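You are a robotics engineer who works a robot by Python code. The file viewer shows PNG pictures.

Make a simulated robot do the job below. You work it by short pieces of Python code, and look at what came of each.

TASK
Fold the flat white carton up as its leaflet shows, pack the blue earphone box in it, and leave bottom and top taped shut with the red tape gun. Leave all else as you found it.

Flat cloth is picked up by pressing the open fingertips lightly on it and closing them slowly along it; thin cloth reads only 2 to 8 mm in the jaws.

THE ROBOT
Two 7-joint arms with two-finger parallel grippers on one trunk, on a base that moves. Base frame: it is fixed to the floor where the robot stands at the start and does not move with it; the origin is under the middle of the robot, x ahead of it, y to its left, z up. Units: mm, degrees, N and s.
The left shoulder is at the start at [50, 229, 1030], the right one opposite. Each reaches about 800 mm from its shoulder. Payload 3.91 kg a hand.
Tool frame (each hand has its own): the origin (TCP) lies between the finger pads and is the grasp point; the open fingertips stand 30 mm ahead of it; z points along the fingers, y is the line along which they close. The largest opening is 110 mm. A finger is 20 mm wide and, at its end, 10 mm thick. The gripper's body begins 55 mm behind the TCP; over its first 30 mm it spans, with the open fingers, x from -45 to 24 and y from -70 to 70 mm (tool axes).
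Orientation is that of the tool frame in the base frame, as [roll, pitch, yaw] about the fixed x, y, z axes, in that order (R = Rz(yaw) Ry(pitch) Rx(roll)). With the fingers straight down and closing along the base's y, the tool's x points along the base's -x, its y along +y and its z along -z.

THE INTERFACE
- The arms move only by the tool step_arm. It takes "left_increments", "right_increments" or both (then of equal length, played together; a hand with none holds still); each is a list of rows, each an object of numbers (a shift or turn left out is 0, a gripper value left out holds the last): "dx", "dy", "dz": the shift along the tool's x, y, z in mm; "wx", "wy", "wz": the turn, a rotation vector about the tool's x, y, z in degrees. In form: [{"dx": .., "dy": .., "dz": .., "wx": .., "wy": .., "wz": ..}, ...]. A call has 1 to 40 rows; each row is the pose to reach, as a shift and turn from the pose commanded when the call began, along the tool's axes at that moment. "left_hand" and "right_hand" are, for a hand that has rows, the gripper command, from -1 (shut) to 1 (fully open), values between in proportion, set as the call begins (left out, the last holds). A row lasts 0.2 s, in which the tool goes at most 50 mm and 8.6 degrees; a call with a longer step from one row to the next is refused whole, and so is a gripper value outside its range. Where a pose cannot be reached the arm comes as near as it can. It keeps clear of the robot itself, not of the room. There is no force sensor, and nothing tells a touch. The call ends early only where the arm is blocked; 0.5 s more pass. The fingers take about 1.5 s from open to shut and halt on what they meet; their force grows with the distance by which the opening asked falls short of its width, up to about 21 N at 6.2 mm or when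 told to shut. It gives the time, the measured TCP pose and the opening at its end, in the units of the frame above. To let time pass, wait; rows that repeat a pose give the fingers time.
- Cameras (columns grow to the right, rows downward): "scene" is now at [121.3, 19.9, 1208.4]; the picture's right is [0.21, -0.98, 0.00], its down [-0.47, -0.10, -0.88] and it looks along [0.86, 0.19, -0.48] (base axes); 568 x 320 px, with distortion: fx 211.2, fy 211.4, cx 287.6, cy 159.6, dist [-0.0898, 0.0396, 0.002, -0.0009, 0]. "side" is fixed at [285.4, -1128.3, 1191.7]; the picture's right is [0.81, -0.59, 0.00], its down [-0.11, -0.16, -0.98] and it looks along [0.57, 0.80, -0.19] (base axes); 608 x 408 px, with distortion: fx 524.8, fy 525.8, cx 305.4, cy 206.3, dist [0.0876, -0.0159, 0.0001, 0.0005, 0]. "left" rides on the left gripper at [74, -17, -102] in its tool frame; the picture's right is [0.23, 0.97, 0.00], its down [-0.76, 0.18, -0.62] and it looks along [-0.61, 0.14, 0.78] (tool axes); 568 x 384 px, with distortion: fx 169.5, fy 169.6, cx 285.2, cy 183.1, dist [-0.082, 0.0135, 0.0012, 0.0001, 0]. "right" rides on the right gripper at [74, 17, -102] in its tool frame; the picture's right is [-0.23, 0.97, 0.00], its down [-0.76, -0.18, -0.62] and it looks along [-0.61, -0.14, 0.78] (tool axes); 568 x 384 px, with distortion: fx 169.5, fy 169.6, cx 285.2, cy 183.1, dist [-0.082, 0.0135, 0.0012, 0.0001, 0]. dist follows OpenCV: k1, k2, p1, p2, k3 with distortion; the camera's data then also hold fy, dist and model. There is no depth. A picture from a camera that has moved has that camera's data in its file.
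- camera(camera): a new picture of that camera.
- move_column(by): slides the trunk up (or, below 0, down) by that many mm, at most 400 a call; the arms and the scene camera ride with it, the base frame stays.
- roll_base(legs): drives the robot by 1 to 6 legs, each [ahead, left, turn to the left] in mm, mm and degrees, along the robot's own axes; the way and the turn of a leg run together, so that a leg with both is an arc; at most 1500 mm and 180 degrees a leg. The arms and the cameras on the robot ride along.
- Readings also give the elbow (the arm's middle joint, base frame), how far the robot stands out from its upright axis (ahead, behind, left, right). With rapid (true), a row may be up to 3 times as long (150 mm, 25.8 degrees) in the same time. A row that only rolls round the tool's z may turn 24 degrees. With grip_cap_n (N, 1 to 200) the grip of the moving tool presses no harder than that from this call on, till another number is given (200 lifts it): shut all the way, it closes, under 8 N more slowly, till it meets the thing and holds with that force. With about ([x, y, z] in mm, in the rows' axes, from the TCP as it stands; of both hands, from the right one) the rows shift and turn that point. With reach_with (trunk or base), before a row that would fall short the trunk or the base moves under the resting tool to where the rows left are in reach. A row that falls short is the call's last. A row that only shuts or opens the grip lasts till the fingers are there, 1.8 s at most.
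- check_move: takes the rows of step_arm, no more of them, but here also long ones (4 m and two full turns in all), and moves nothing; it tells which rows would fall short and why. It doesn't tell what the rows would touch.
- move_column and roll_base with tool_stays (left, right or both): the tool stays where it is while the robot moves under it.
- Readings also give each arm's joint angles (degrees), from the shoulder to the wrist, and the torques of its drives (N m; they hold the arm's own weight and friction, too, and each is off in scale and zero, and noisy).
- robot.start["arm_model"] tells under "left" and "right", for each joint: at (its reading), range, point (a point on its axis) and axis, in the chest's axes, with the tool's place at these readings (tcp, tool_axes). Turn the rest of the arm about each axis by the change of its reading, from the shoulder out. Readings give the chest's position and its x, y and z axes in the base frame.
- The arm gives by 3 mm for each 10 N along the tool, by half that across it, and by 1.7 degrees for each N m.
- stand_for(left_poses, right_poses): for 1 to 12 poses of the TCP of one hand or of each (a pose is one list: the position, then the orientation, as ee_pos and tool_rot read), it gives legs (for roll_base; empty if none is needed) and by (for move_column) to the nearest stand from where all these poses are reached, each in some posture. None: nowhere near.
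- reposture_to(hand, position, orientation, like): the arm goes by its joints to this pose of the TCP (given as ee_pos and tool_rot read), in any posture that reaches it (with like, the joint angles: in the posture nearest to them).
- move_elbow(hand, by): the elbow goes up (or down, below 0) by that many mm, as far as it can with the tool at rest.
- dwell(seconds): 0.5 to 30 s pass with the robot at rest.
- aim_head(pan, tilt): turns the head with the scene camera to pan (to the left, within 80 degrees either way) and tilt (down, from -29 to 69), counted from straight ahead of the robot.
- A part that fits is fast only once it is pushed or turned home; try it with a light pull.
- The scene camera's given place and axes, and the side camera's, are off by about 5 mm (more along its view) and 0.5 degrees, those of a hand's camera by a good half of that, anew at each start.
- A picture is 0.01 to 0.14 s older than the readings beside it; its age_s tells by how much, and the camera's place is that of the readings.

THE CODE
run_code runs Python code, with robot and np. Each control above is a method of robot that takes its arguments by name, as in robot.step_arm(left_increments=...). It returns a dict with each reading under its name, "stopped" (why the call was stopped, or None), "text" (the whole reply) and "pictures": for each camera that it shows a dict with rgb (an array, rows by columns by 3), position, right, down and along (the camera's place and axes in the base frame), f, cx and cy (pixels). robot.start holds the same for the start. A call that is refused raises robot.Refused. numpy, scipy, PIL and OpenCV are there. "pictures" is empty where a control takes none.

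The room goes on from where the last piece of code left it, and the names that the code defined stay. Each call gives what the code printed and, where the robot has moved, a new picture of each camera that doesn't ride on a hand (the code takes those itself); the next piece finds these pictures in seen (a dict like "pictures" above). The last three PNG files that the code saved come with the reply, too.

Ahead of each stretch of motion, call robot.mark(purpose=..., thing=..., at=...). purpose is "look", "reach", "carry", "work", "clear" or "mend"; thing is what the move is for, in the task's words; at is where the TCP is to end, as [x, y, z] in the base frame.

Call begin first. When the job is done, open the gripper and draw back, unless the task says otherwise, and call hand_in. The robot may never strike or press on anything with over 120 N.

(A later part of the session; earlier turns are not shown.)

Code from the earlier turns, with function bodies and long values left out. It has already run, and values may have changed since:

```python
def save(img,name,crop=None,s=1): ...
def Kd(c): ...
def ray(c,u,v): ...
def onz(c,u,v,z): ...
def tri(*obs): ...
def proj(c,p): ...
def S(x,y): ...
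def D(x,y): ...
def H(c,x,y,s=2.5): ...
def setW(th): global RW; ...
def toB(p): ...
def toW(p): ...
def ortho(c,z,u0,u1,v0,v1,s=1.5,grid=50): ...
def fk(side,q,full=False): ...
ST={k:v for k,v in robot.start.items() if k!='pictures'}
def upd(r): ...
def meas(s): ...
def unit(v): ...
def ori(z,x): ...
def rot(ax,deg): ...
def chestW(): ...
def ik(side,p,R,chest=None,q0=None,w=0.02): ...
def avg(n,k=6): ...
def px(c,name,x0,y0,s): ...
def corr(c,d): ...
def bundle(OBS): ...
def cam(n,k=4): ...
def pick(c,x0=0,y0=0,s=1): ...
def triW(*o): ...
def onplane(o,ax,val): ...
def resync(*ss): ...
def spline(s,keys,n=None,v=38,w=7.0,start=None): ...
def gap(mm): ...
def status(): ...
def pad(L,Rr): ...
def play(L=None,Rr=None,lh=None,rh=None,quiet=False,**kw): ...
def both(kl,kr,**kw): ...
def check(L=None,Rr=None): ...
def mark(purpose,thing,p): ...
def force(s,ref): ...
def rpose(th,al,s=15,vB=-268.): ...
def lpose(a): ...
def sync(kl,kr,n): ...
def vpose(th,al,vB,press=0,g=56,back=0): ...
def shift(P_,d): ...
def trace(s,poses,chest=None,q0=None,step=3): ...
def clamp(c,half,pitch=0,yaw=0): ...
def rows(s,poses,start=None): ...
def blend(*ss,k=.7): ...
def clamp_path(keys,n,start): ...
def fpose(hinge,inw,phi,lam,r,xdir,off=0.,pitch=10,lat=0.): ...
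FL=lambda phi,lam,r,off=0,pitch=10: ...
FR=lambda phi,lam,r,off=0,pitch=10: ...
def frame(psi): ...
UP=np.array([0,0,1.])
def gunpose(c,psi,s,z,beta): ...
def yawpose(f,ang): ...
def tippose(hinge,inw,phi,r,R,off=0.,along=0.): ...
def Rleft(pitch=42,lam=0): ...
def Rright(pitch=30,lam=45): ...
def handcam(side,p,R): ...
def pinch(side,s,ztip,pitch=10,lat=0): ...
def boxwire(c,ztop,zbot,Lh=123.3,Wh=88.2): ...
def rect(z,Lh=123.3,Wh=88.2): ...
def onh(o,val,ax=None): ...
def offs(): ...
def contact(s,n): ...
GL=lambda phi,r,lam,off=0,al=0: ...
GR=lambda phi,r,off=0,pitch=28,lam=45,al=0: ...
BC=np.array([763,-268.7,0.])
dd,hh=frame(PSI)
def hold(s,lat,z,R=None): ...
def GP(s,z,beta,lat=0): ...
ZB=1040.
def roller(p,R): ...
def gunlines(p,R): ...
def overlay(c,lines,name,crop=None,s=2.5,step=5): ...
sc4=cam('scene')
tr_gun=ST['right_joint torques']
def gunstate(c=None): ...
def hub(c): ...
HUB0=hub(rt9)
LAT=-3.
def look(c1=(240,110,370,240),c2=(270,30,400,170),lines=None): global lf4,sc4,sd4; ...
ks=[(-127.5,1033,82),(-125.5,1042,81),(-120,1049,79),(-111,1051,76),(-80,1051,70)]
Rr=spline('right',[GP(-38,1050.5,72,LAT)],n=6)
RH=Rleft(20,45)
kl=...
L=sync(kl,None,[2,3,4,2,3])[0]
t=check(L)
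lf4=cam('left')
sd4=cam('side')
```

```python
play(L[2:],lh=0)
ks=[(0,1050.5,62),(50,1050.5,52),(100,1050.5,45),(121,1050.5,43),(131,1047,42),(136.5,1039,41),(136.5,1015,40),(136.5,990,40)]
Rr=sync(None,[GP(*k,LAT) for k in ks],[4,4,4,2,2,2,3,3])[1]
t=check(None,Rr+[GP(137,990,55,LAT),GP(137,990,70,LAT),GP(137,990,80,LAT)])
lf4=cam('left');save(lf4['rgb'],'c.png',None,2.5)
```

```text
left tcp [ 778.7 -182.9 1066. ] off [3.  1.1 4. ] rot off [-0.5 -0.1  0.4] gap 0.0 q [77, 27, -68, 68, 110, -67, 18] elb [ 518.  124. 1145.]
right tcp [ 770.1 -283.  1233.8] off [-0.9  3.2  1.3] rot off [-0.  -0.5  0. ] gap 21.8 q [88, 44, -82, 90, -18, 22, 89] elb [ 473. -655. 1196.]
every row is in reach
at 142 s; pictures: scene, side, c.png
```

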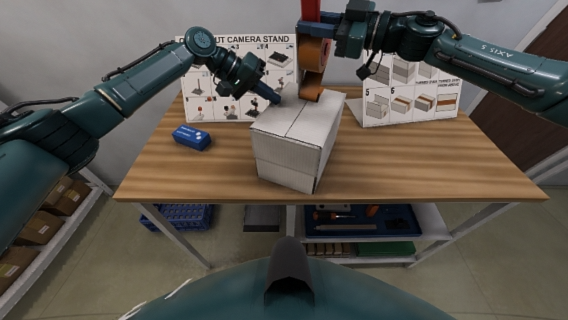

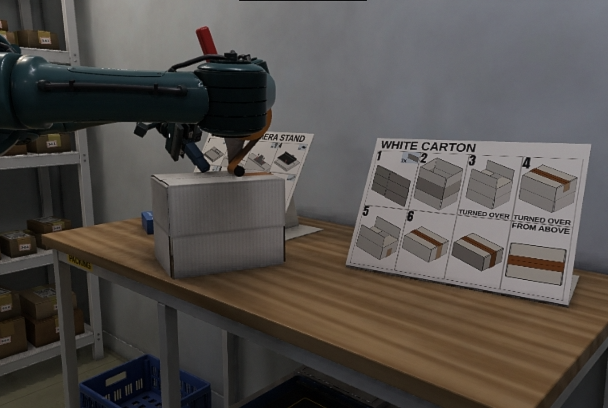

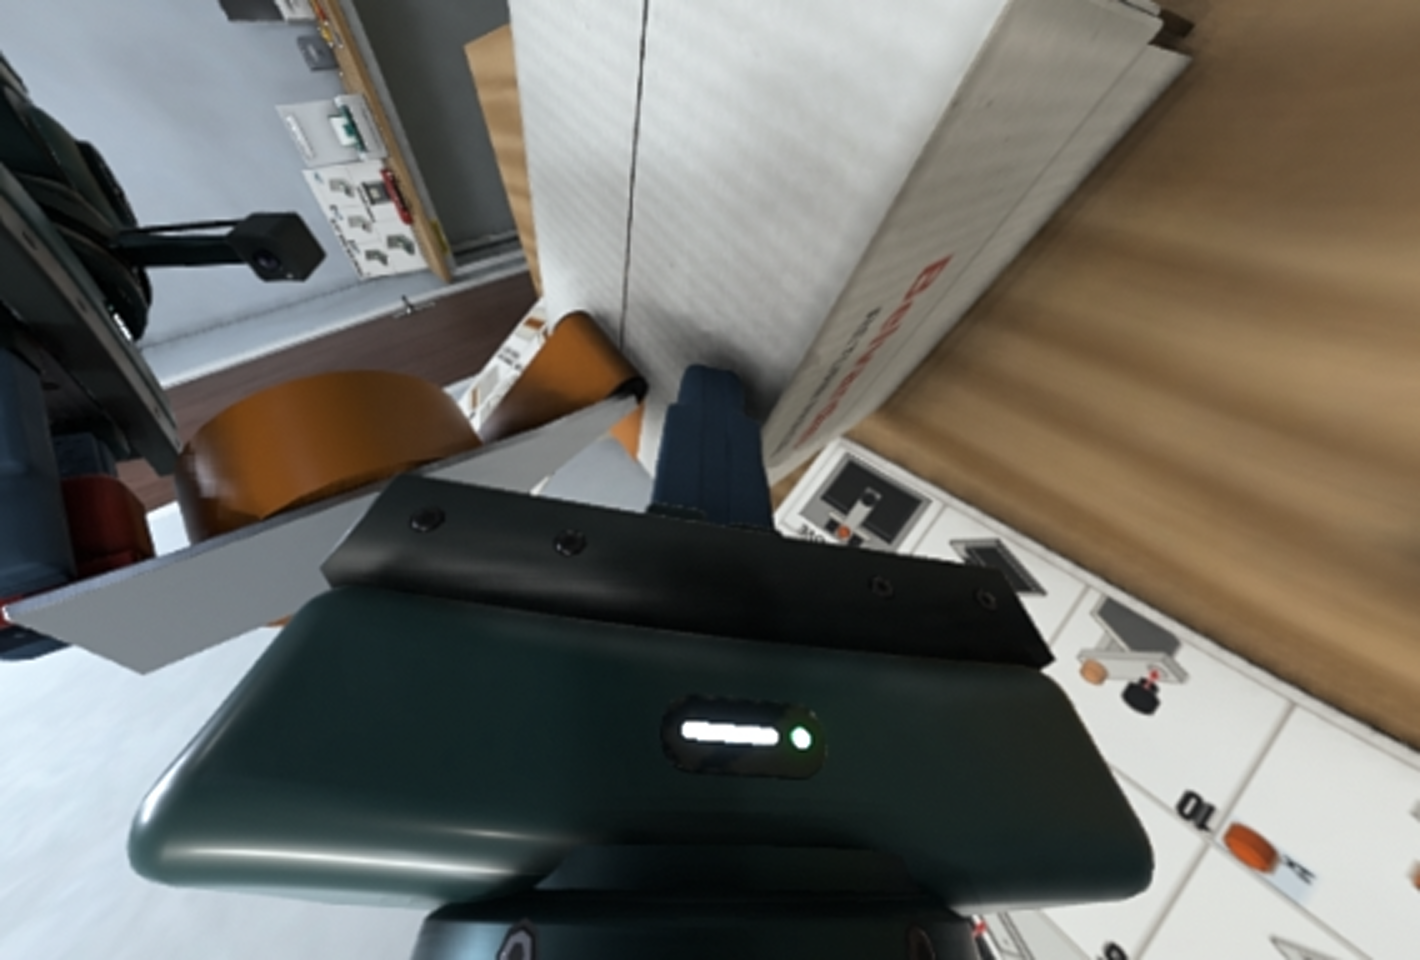

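```python
ks=[(0,1050,62),(50,1049.3,52),(100,1049,45),(119,1049,42)]
Rr=sync(None,[GP(*k,LAT) for k in ks],[4,4,4,3])[1]
mark('work','red tape gun on the bottom seam',Rr[-1][0])
play(None,Rr);gunstate();print(ST['right_joint torques']);look((100,90,310,230),(220,60,370,200))
```

```text
left tcp [ 778.7 -182.8 1066. ] off [2.9 1.2 4. ] rot off [-0.5 -0.1  0.4] gap 0.0 q [76, 27, -68, 68, 110, -67, 18] elb [ 520.  126. 1148.]
right tcp [ 543.8 -189.2 1193.5] off [-1.9  1.4 -1.2] rot off [-0.4 -0.5 -0.1] gap 22.3 q [106, 43, -110, 139, -24, -30, 70] elb [ 468. -656. 1266.]
gun turn -0.5 slip 0.5 r 0.6 | roller s 118.0 lat -3.2 z 1049.7 beta 40.9 | gap 22.3
[9.25, -0.23, 5.48, -0.96, 0.15, 0.1, 0.57]
at 146 s; pictures: scene, side, a.png, b.png
```

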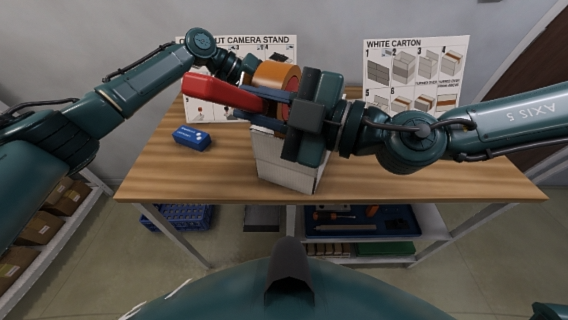

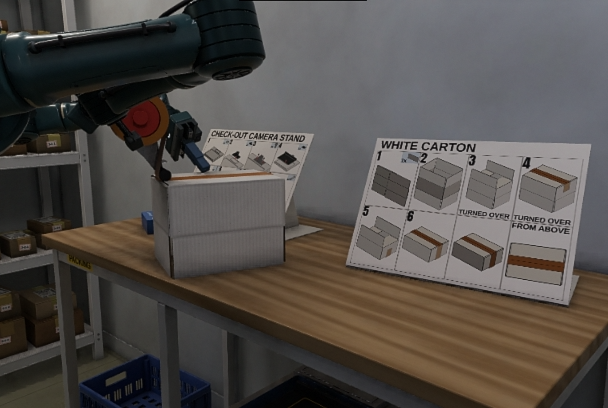

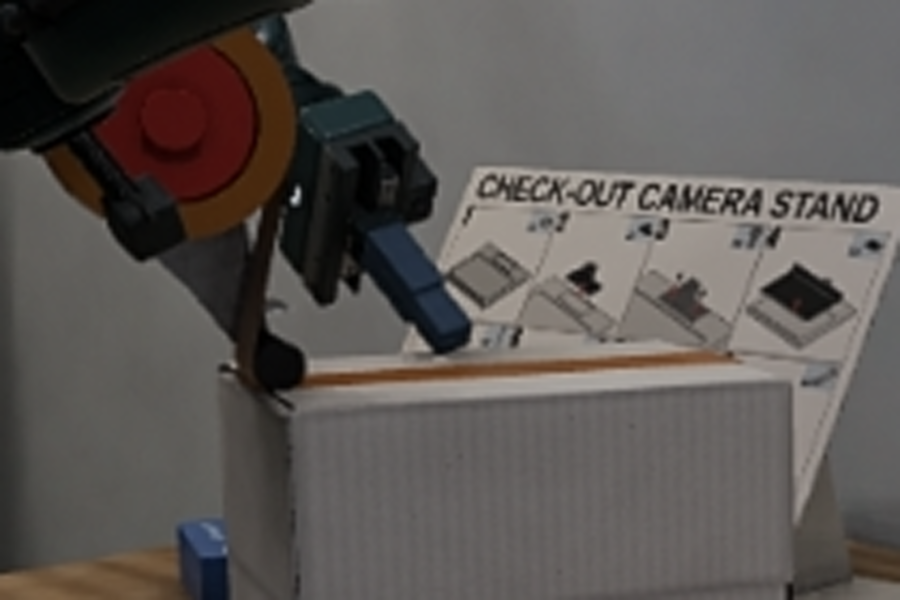

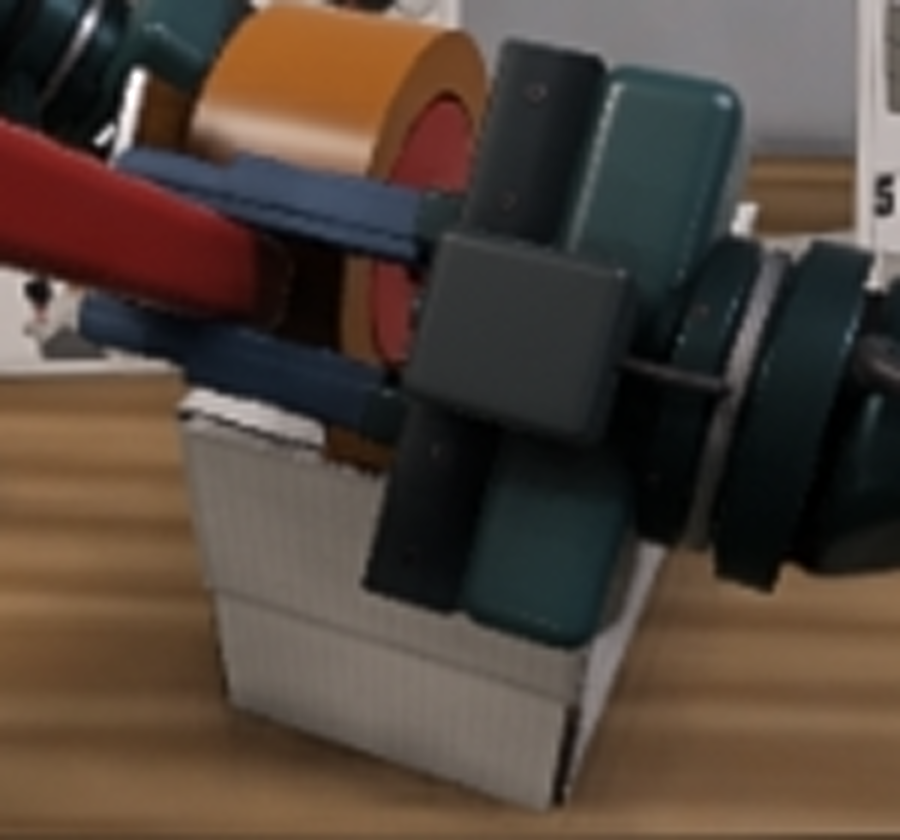

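```python
ks=[(128,1046.5,41),(134.5,1039,40),(136.5,1028,40),(136.5,985,40)]
Rr=sync(None,[GP(*k,LAT+1.5) for k in ks],[2,2,2,6])[1]
mark('work','red tape gun on the near end wall',Rr[-1][0])
play(None,Rr);gunstate();print(ST['right_joint torques']);look((110,120,220,240),(230,90,350,210))
```

```text
left tcp [ 778.6 -182.8 1066. ] off [2.8 1.2 4. ] rot off [-0.5 -0.3  0.6] gap 0.0 q [76, 27, -68, 68, 110, -67, 18] elb [ 517.  123. 1146.]
right tcp [ 523.7 -177.8 1126.8] off [-1.9  2.6  0.1] rot off [-1.  -2.6  0. ] gap 31.9 q [95, 38, -115, 139, -37, -38, 66] elb [ 488. -638. 1218.]
gun turn -22.6 slip -1.3 r 0.4 | roller s 91.0 lat 0.4 z 1049.1 beta 14.6 | gap 31.9
[6.54, 0.49, 2.64, -0.3, 1.32, 0.02, 1.32]
at 149 s; pictures: scene, side, a.png, b.png
```

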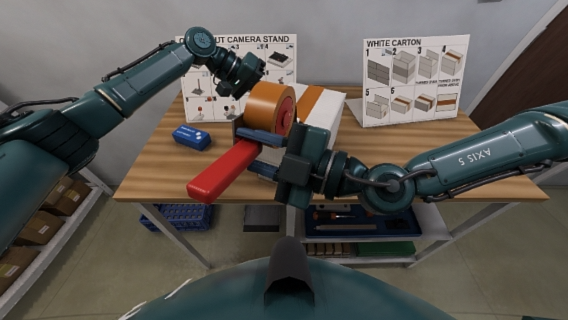

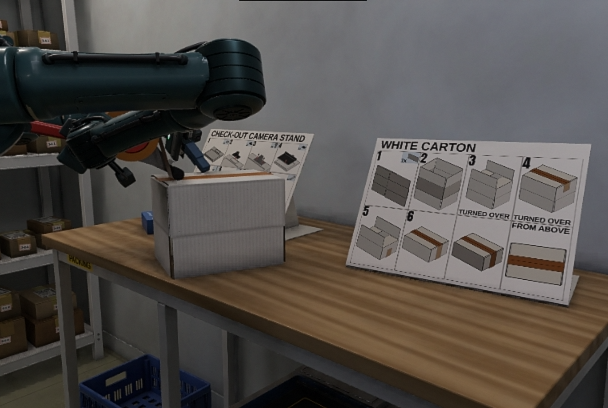

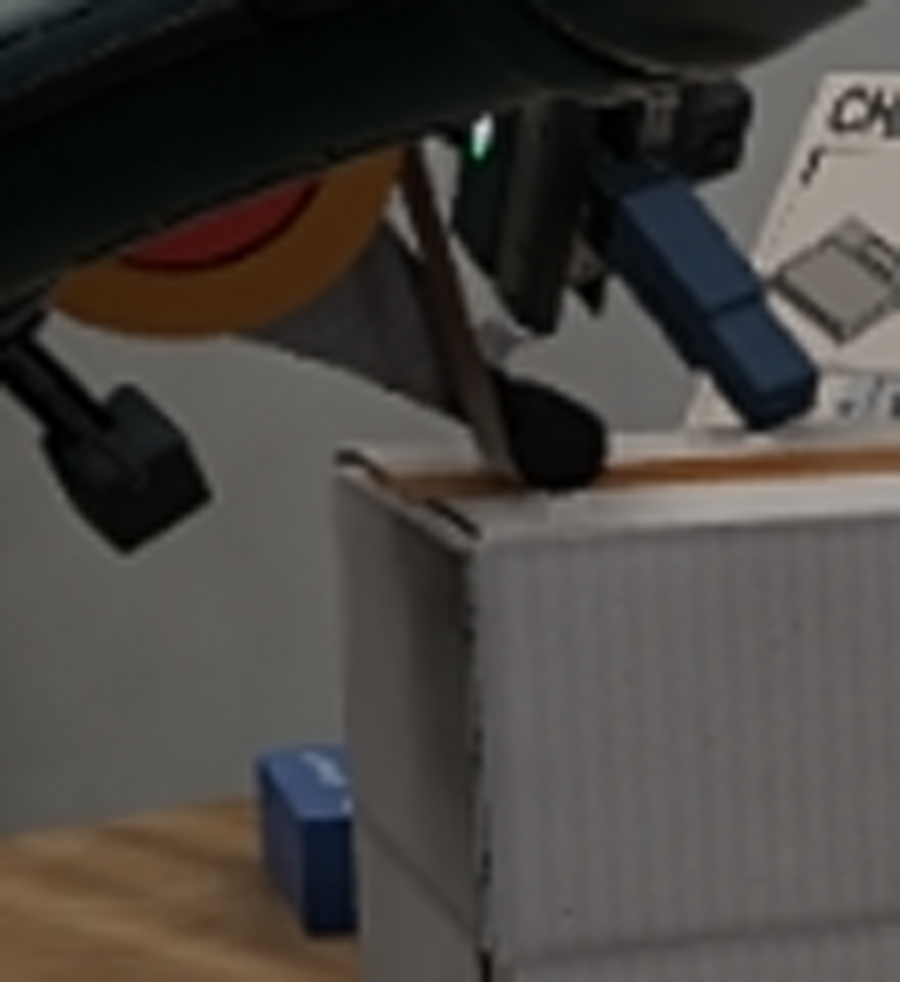

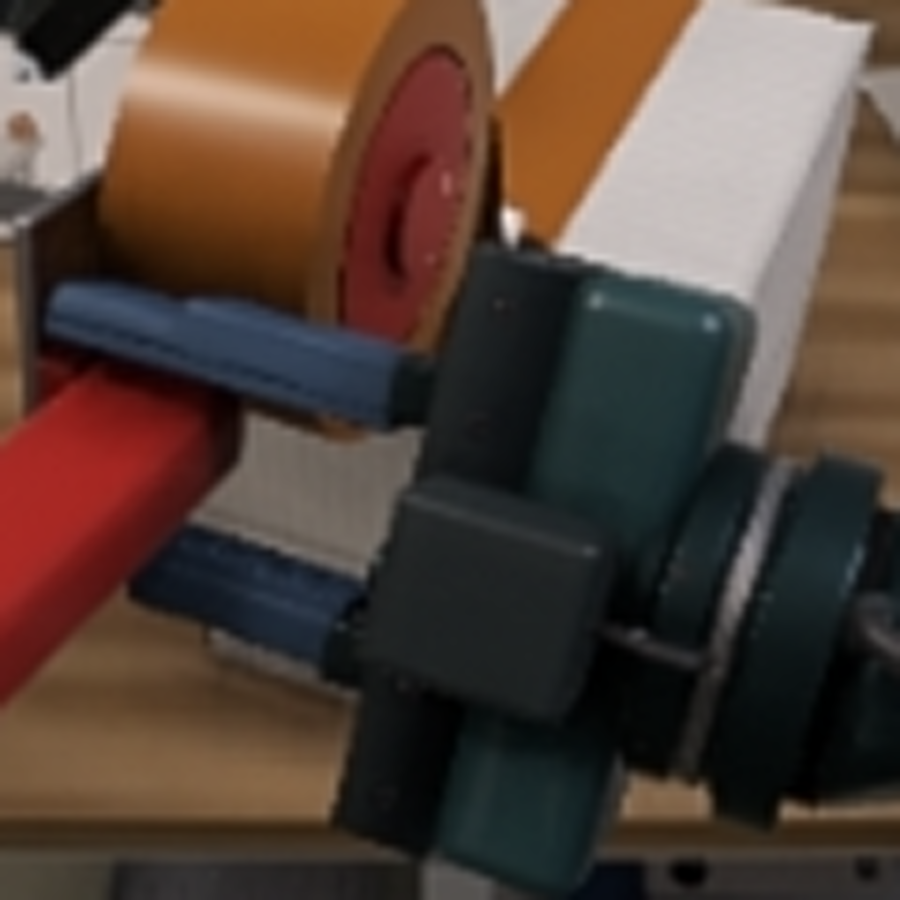

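```python
ks=[(134,1020,40),(126,1045,41),(119,1051,42)]
Rr=sync(None,[GP(*k,LAT+1.5) for k in ks],[4,4,3])[1]
mark('mend','red tape gun',Rr[-1][0])
play(None,Rr);rt9=cam('right');gunstate(rt9);print(ST['right_joint torques'],hub(rt9),HUB0);look((110,120,220,240),(230,90,350,210));save(rt9['rgb'],'c.png',None,2.5)
```

```text
left tcp [ 778.6 -182.8 1066. ] off [2.8 1.2 4. ] rot off [-0.6 -0.2  0.4] gap 0.0 q [76, 27, -68, 68, 110, -67, 18] elb [ 521.  124. 1145.]
right tcp [ 544.3 -186.9 1193.5] off [-2.   2.2 -3.2] rot off [-0.4 -0.3  0.4] gap 22.2 q [107, 43, -110, 139, -25, -30, 72] elb [ 467. -656. 1270.]
gun turn -0.7 slip 2.8 r 0.6 | roller s 116.8 lat 0.0 z 1048.1 beta 40.9 | gap 22.2
[9.5, 0.38, 5.79, -0.77, -0.18, -0.27, 0.31] [ 79.56 -29.16   0.57] [ 77.28 -27.24   0.62]
at 151 s; pictures: scene, side, a.png, b.png, c.png
```

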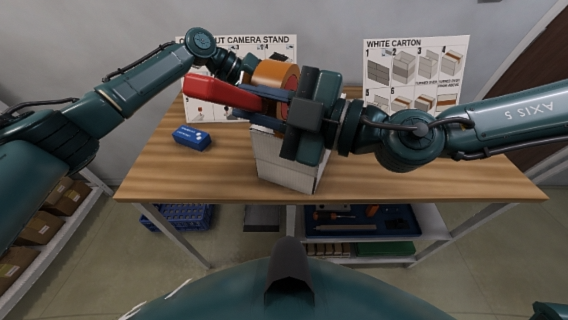

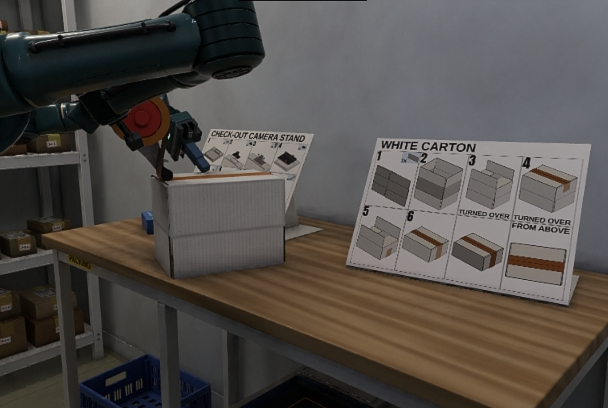

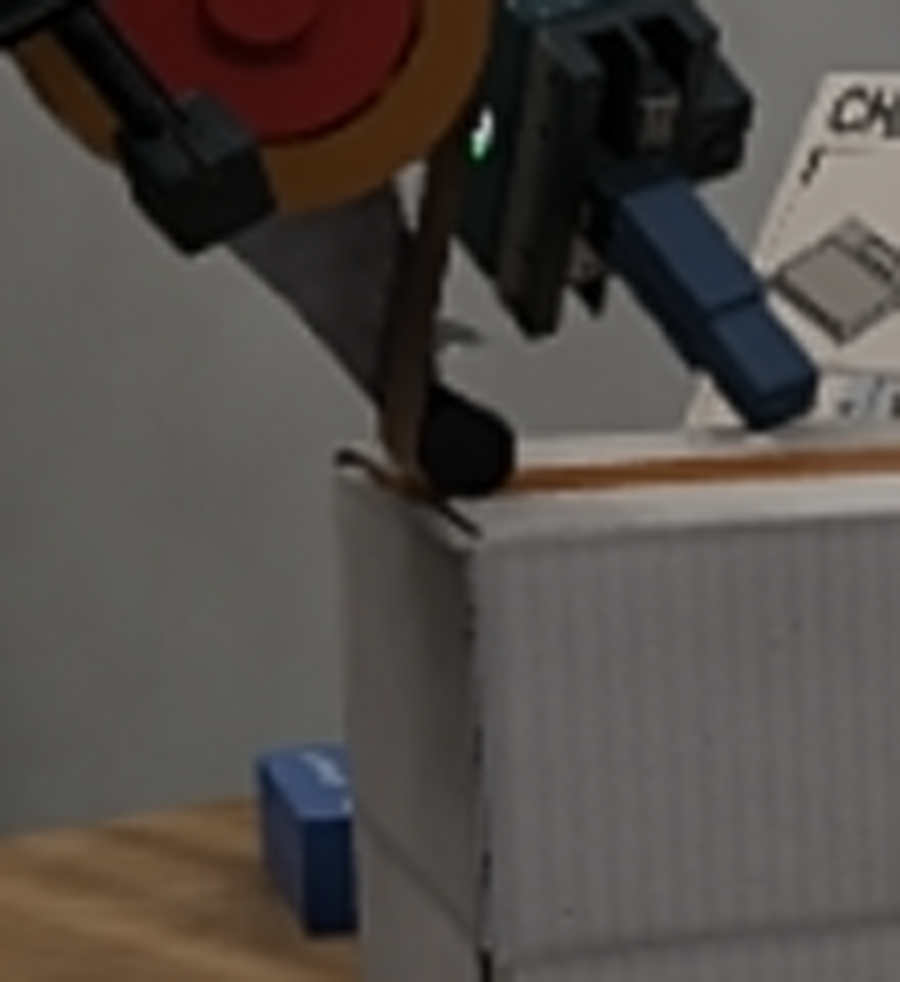

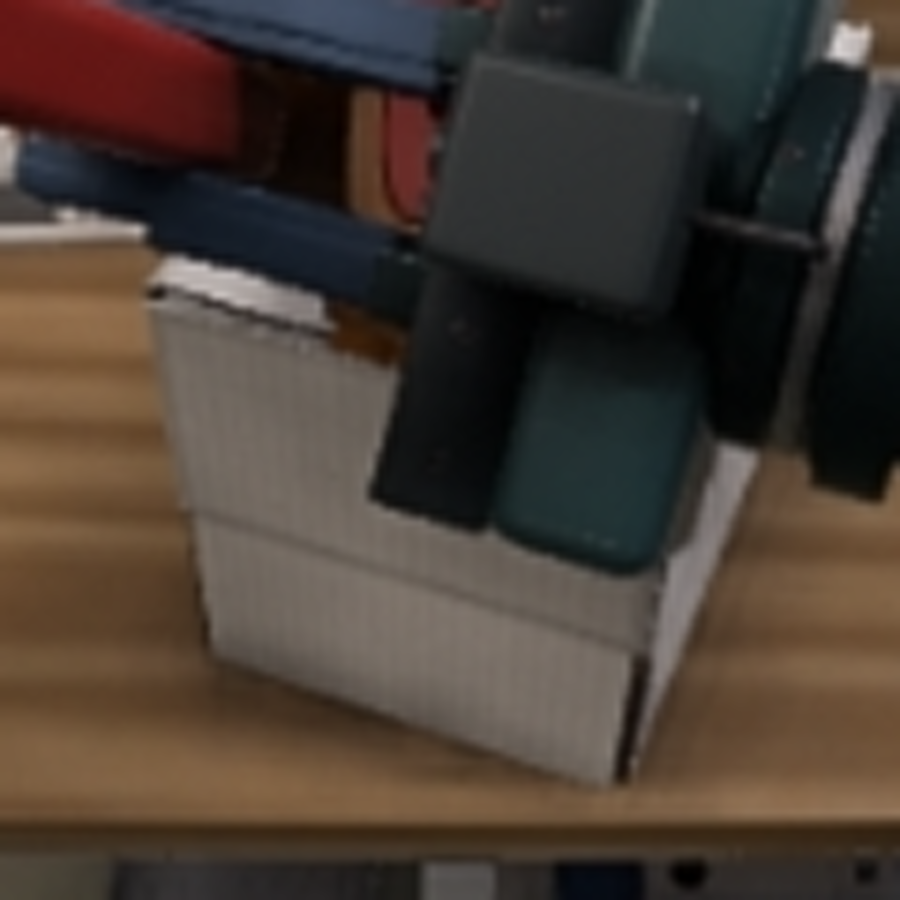

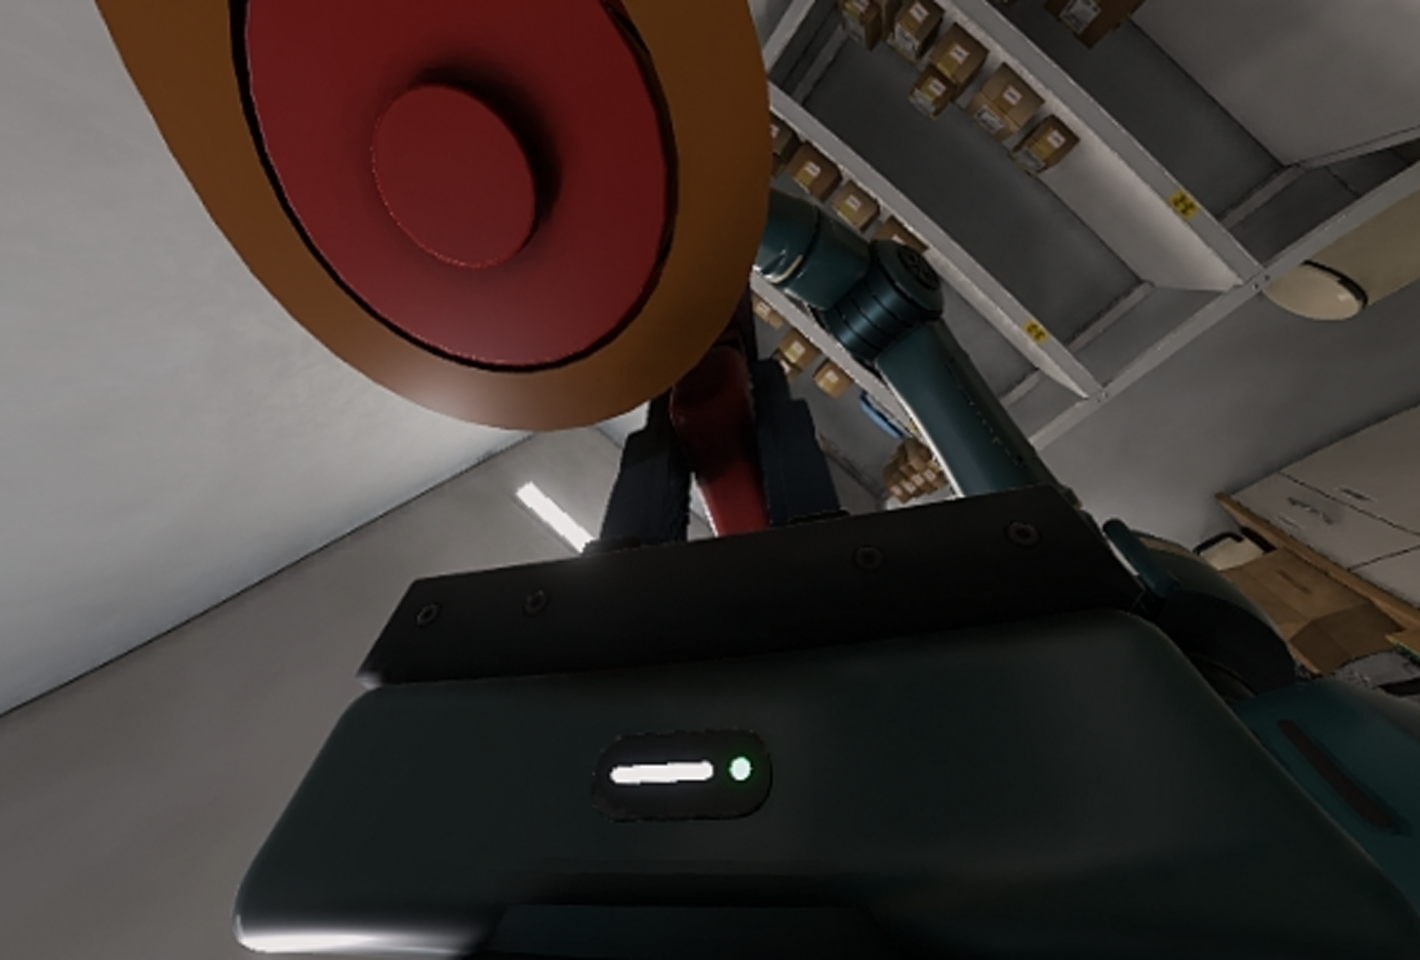

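```python
d_=pick(sd4,110,120,900/110);s_=pick(sc4,230,90,7.5)
print('roller near end',onh(d_(468,453),-26),'blade',onh(d_(487,340),-25),onh(d_(440,325),22))
print('NR corner',onh(d_(478,552),-88),'NL corner',onh(d_(334,470),88))
print('NR bottom',onh(s_(617,785),850,UP),'NL bottom',onh(s_(210,657),850,UP))
print('tape end on flap',onh(d_(428,500),1039.5,UP),onh(d_(382,480),1039.5,UP))
p,R=meas('right');x=p-BC;print('tcp',x@dd,x@hh,p[2])
overlay(sd4,rect(1034)+gunlines(p+2.8*R[:,0],R),'a.png',(120,125,200,205),12,step=3);
```

```text
roller near end (np.float64(112.9), np.float64(-26.0), np.float64(1049.7)) blade (np.float64(106.6), np.float64(-25.0), np.float64(1077.3)) (np.float64(109.1), np.float64(22.0), np.float64(1076.7))
NR corner (np.float64(123.5), np.float64(-88.0), np.float64(1034.4)) NL corner (np.float64(127.1), np.float64(88.0), np.float64(1032.3))
NR bottom (np.float64(122.5), np.float64(-83.2), np.float64(850.0)) NL bottom (np.float64(128.8), np.float64(84.6), np.float64(850.0))
tape end on flap (np.float64(124.3), np.float64(-32.2), np.float64(1039.5)) (np.float64(128.0), np.float64(9.1), np.float64(1039.5))
tcp 233.27177862038062 -10.200622503235707 1193.5
at 151 s; pictures: a.png
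```

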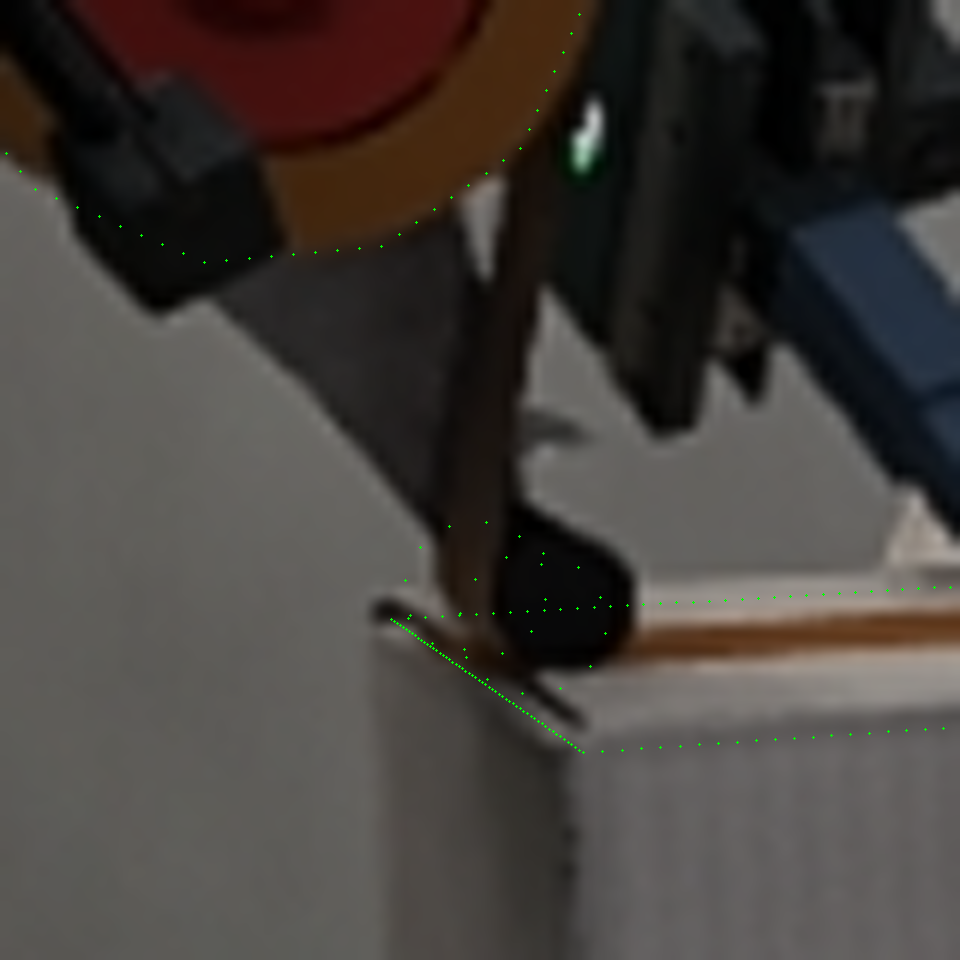

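```python
import inspect
status()
gunstate()
```

```text
left tcp [ 778.6 -182.8 1066. ] off [2.8 1.2 4. ] rot off [-0.6 -0.2  0.4] gap 0.0 q [76, 27, -68, 68, 110, -67, 18] elb [ 521.  124. 1145.]
right tcp [ 544.3 -186.9 1193.5] off [-2.   2.2 -3.2] rot off [-0.4 -0.3  0.4] gap 22.2 q [107, 43, -110, 139, -25, -30, 72] elb [ 467. -656. 1270.]
gun turn -0.7 slip 2.8 r 0.6 | roller s 116.8 lat 0.0 z 1048.1 beta 40.9 | gap 22.2
at 151 s; pictures: none, as the robot has not moved
```

```python
sd=cam('side');sc=cam('scene');rc=cam('right')
save(sd['rgb'],'a.png',(180,60,380,260),5)
save(sc['rgb'],'b.png',(200,0,460,260),4)
save(rc['rgb'],'c.png',(0,0,568,384),2)
```

```text
at 151 s; pictures: a.png, b.png, c.png
```

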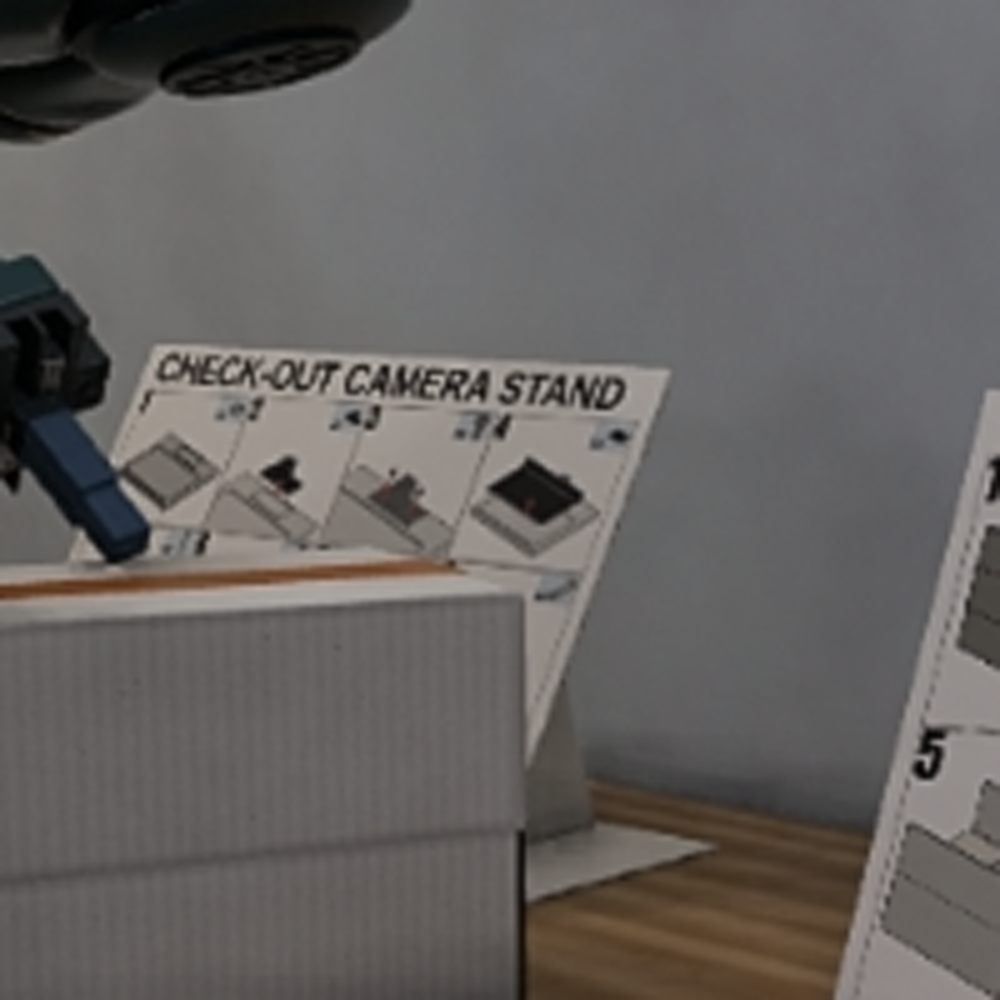

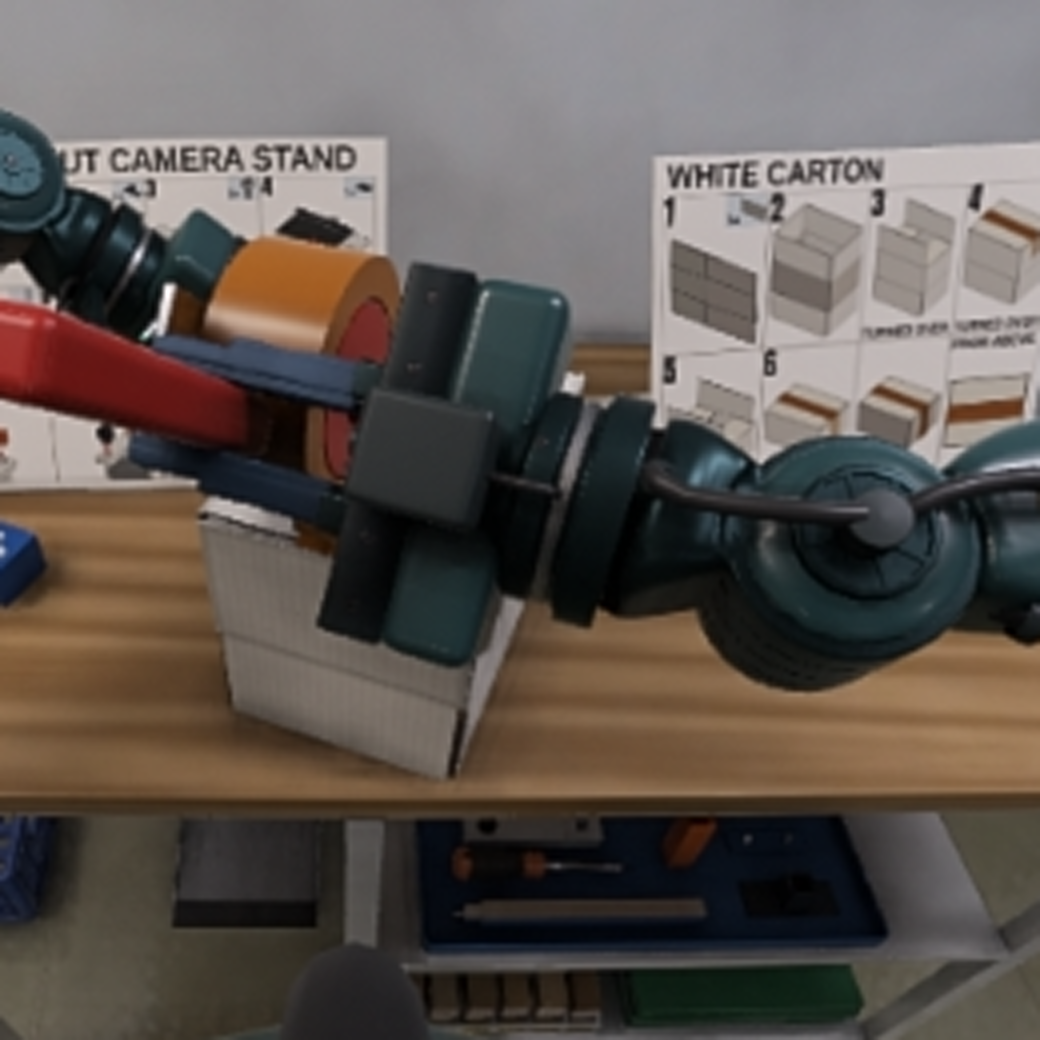

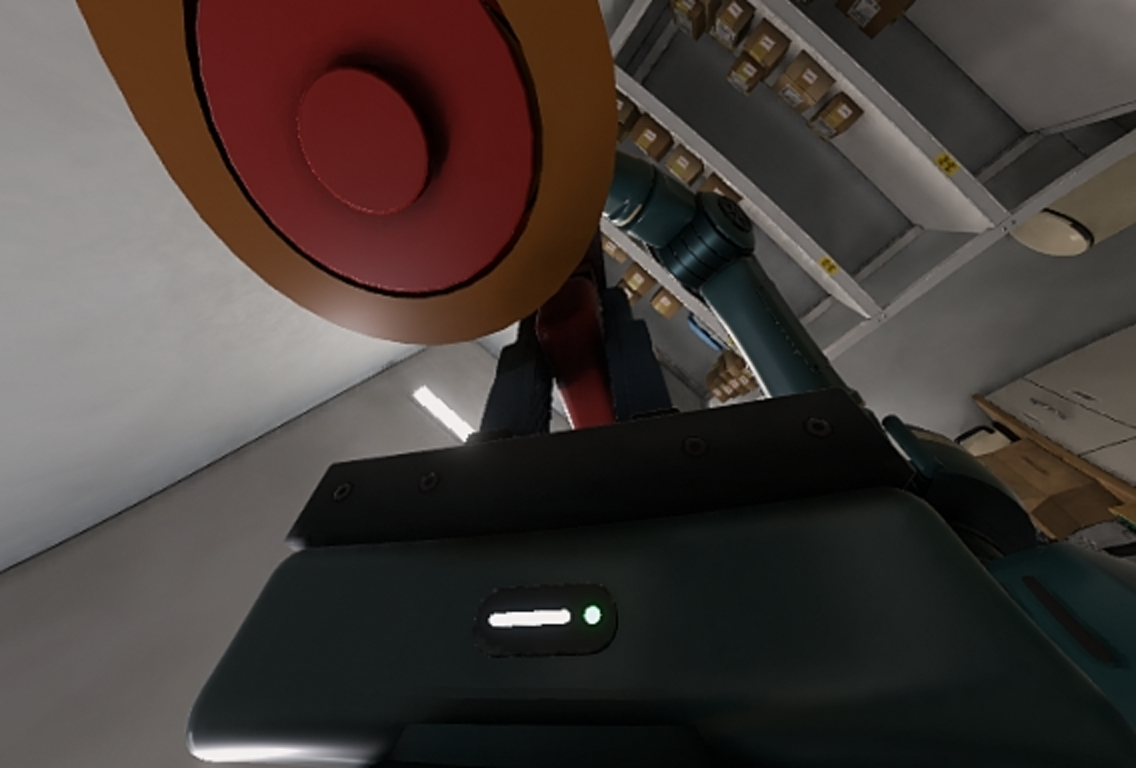

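```python
lf=cam('left')
save(sd['rgb'],'a.png',(0,40,304,300),3.4)
save(sd['rgb'],'b.png',(70,110,190,230),8)
save(lf['rgb'],'c.png',(0,0,568,384),2)
```

```text
at 151 s; pictures: a.png, b.png, c.png
```

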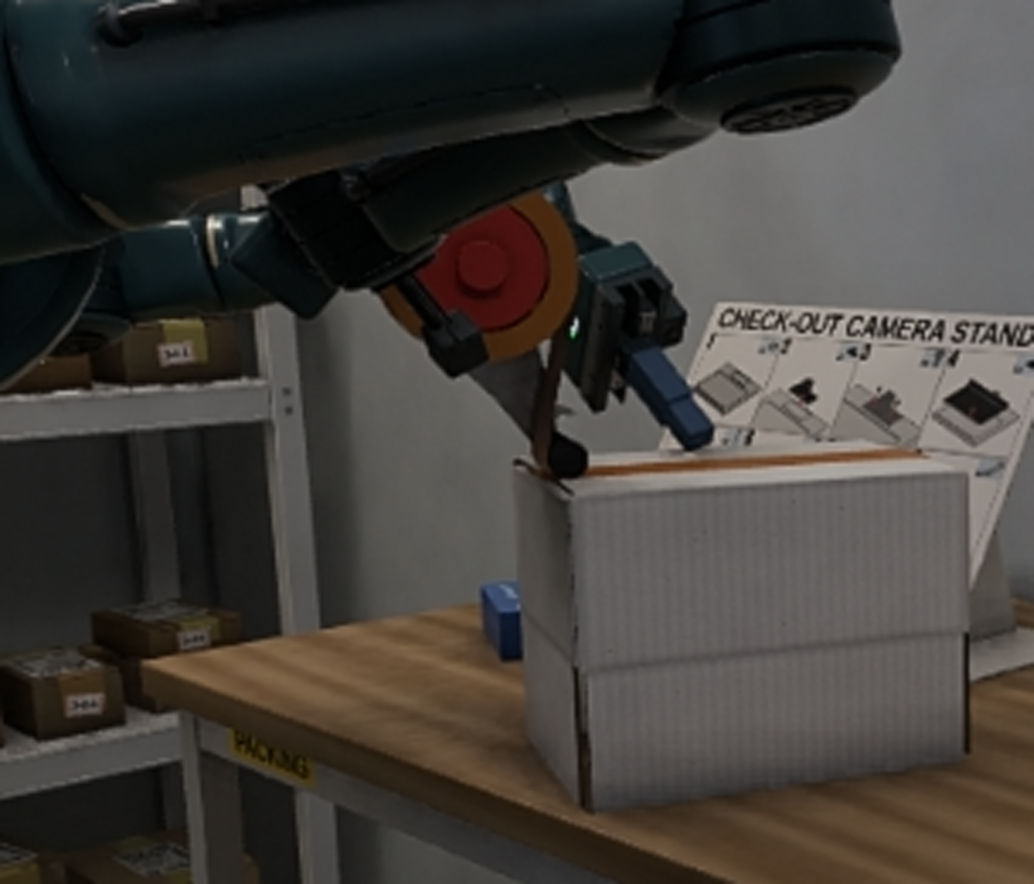

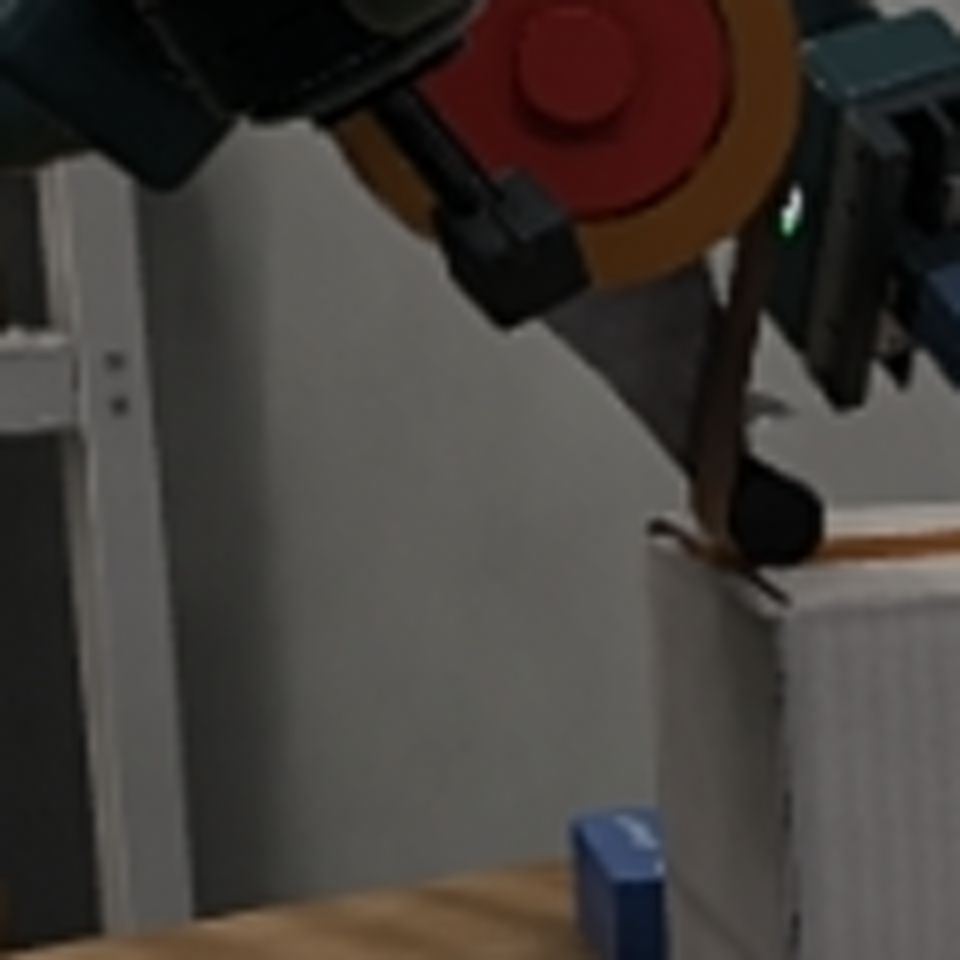

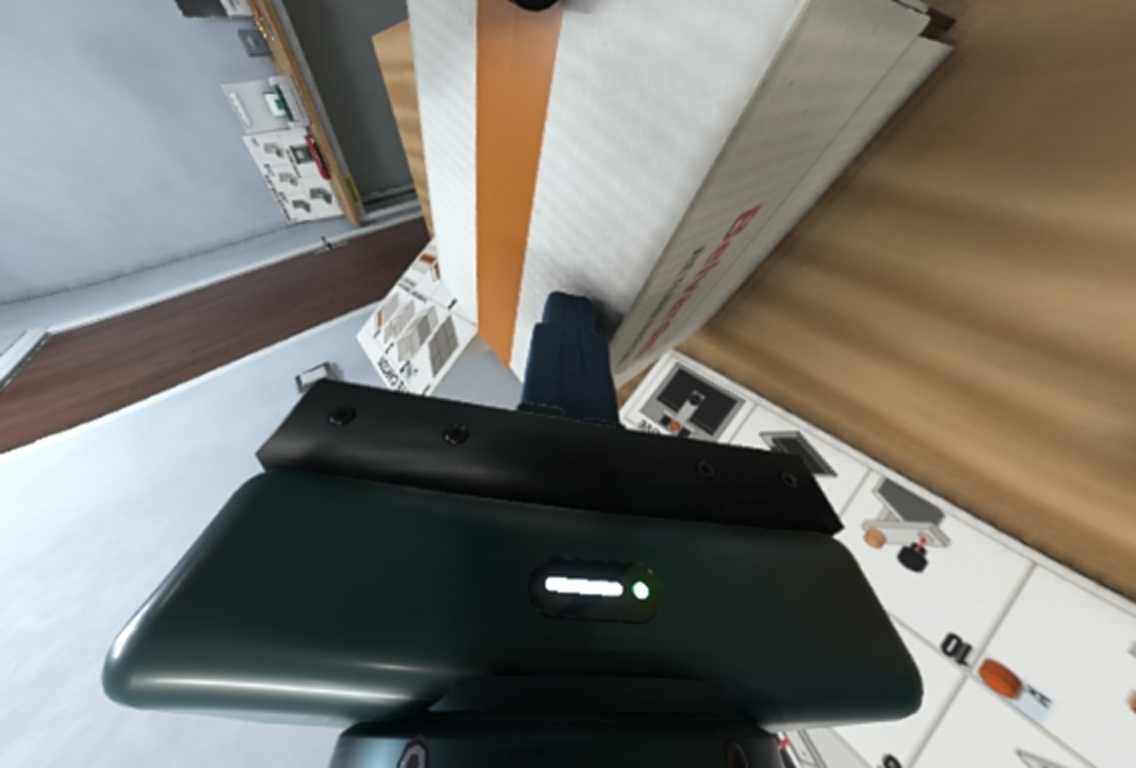

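```python
lat=LAT+1.5
full=spline('right',[GP(132,1051.5,42,lat),GP(143,1049,42,lat),GP(148,1041,42,lat),GP(146,1030,42,lat),GP(142,1020,42,lat),GP(141,985,42,lat),GP(141,985,55,lat),GP(141,985,70,lat)],n=30)
check(None,full)
trace('right',full)
mark('work','tape gun along the bottom seam',GP(147,1043,42,lat)[0])
t0=np.array(ST['right_joint torques'])
play(None,spline('right',[GP(132,1051.5,42,lat),GP(143,1049,42,lat),GP(147,1043,42,lat)],n=5))
gunstate();print(force('right',t0),ST['right_joint torques'])
sd=cam('side');save(sd['rgb'],'b.png',(60,110,180,230),8)
```

```text
every row is in reach
right 0 [ 544. -188. 1197.] [ 97.  45. -99. 139. -13. -27.  56.] 0.0 0.0 [ 469. -662. 1231.]
right 3 [ 522. -179. 1193.] [ 89.  43. -93. 142.  -6. -33.  45.] 0.0 0.0 [ 478. -653. 1202.]
right 6 [ 525. -180. 1168.] [ 78.  43. -89. 141.  -6. -31.  37.] 0.0 0.0 [ 471. -655. 1159.]
right 9 [ 526. -180. 1138.] [ 67.  43. -85. 140.  -9. -28.  31.] 0.0 0.0 [ 458. -655. 1116.]
right 12 [ 529. -182. 1132.] [ 63.  43. -82. 139.  -6. -27.  28.] 0.0 0.0 [ 451. -655. 1100.]
right 15 [ 541. -187. 1141.] [ 63.  44. -79. 138.   1. -25.  28.] 0.0 0.0 [ 448. -659. 1102.]
right 18 [ 556. -193. 1151.] [ 65.  45. -77. 136.   5. -22.  31.] 0.0 0.0 [ 448. -664. 1112.]
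right 21 [ 569. -199. 1156.] [ 66.  46. -77. 134.   9. -19.  34.] 0.0 0.0 [ 447. -668. 1119.]
right 24 [ 582. -204. 1161.] [ 68.  47. -77. 132.  13. -17.  36.] 0.0 0.0 [ 446. -671. 1126.]
right 27 [ 595. -210. 1165.] [ 69.  48. -77. 130.  17. -14.  38.] 0.0 0.0 [ 446. -674. 1133.]
right 29 [ 601. -212. 1166.] [ 70.  48. -77. 129.  19. -13.  39.] 0.0 0.0 [ 446. -675. 1136.]
left tcp [ 778.7 -182.8 1065.9] off [2.9 1.2 3.9] rot off [-0.6  0.1  0.4] gap 0.0 q [76, 27, -68, 68, 110, -67, 18] elb [ 521.  124. 1145.]
right tcp [ 518.2 -175.9 1185.2] off [-2.2  2.4 -3.5] rot off [-0.1  0.4  0.2] gap 21.7 q [106, 39, -110, 142, -22, -37, 69] elb [ 486. -639. 1266.]
gun turn 1.0 slip 2.8 r 0.6 | roller s 151.4 lat -0.4 z 1035.0 beta 43.3 | gap 21.7
[-0.8 -0.5 -4.7] [10.53, 0.98, 7.71, -1.38, -1.1, -0.43, 0.01]
at 153 s; pictures: scene, side, b.png
```

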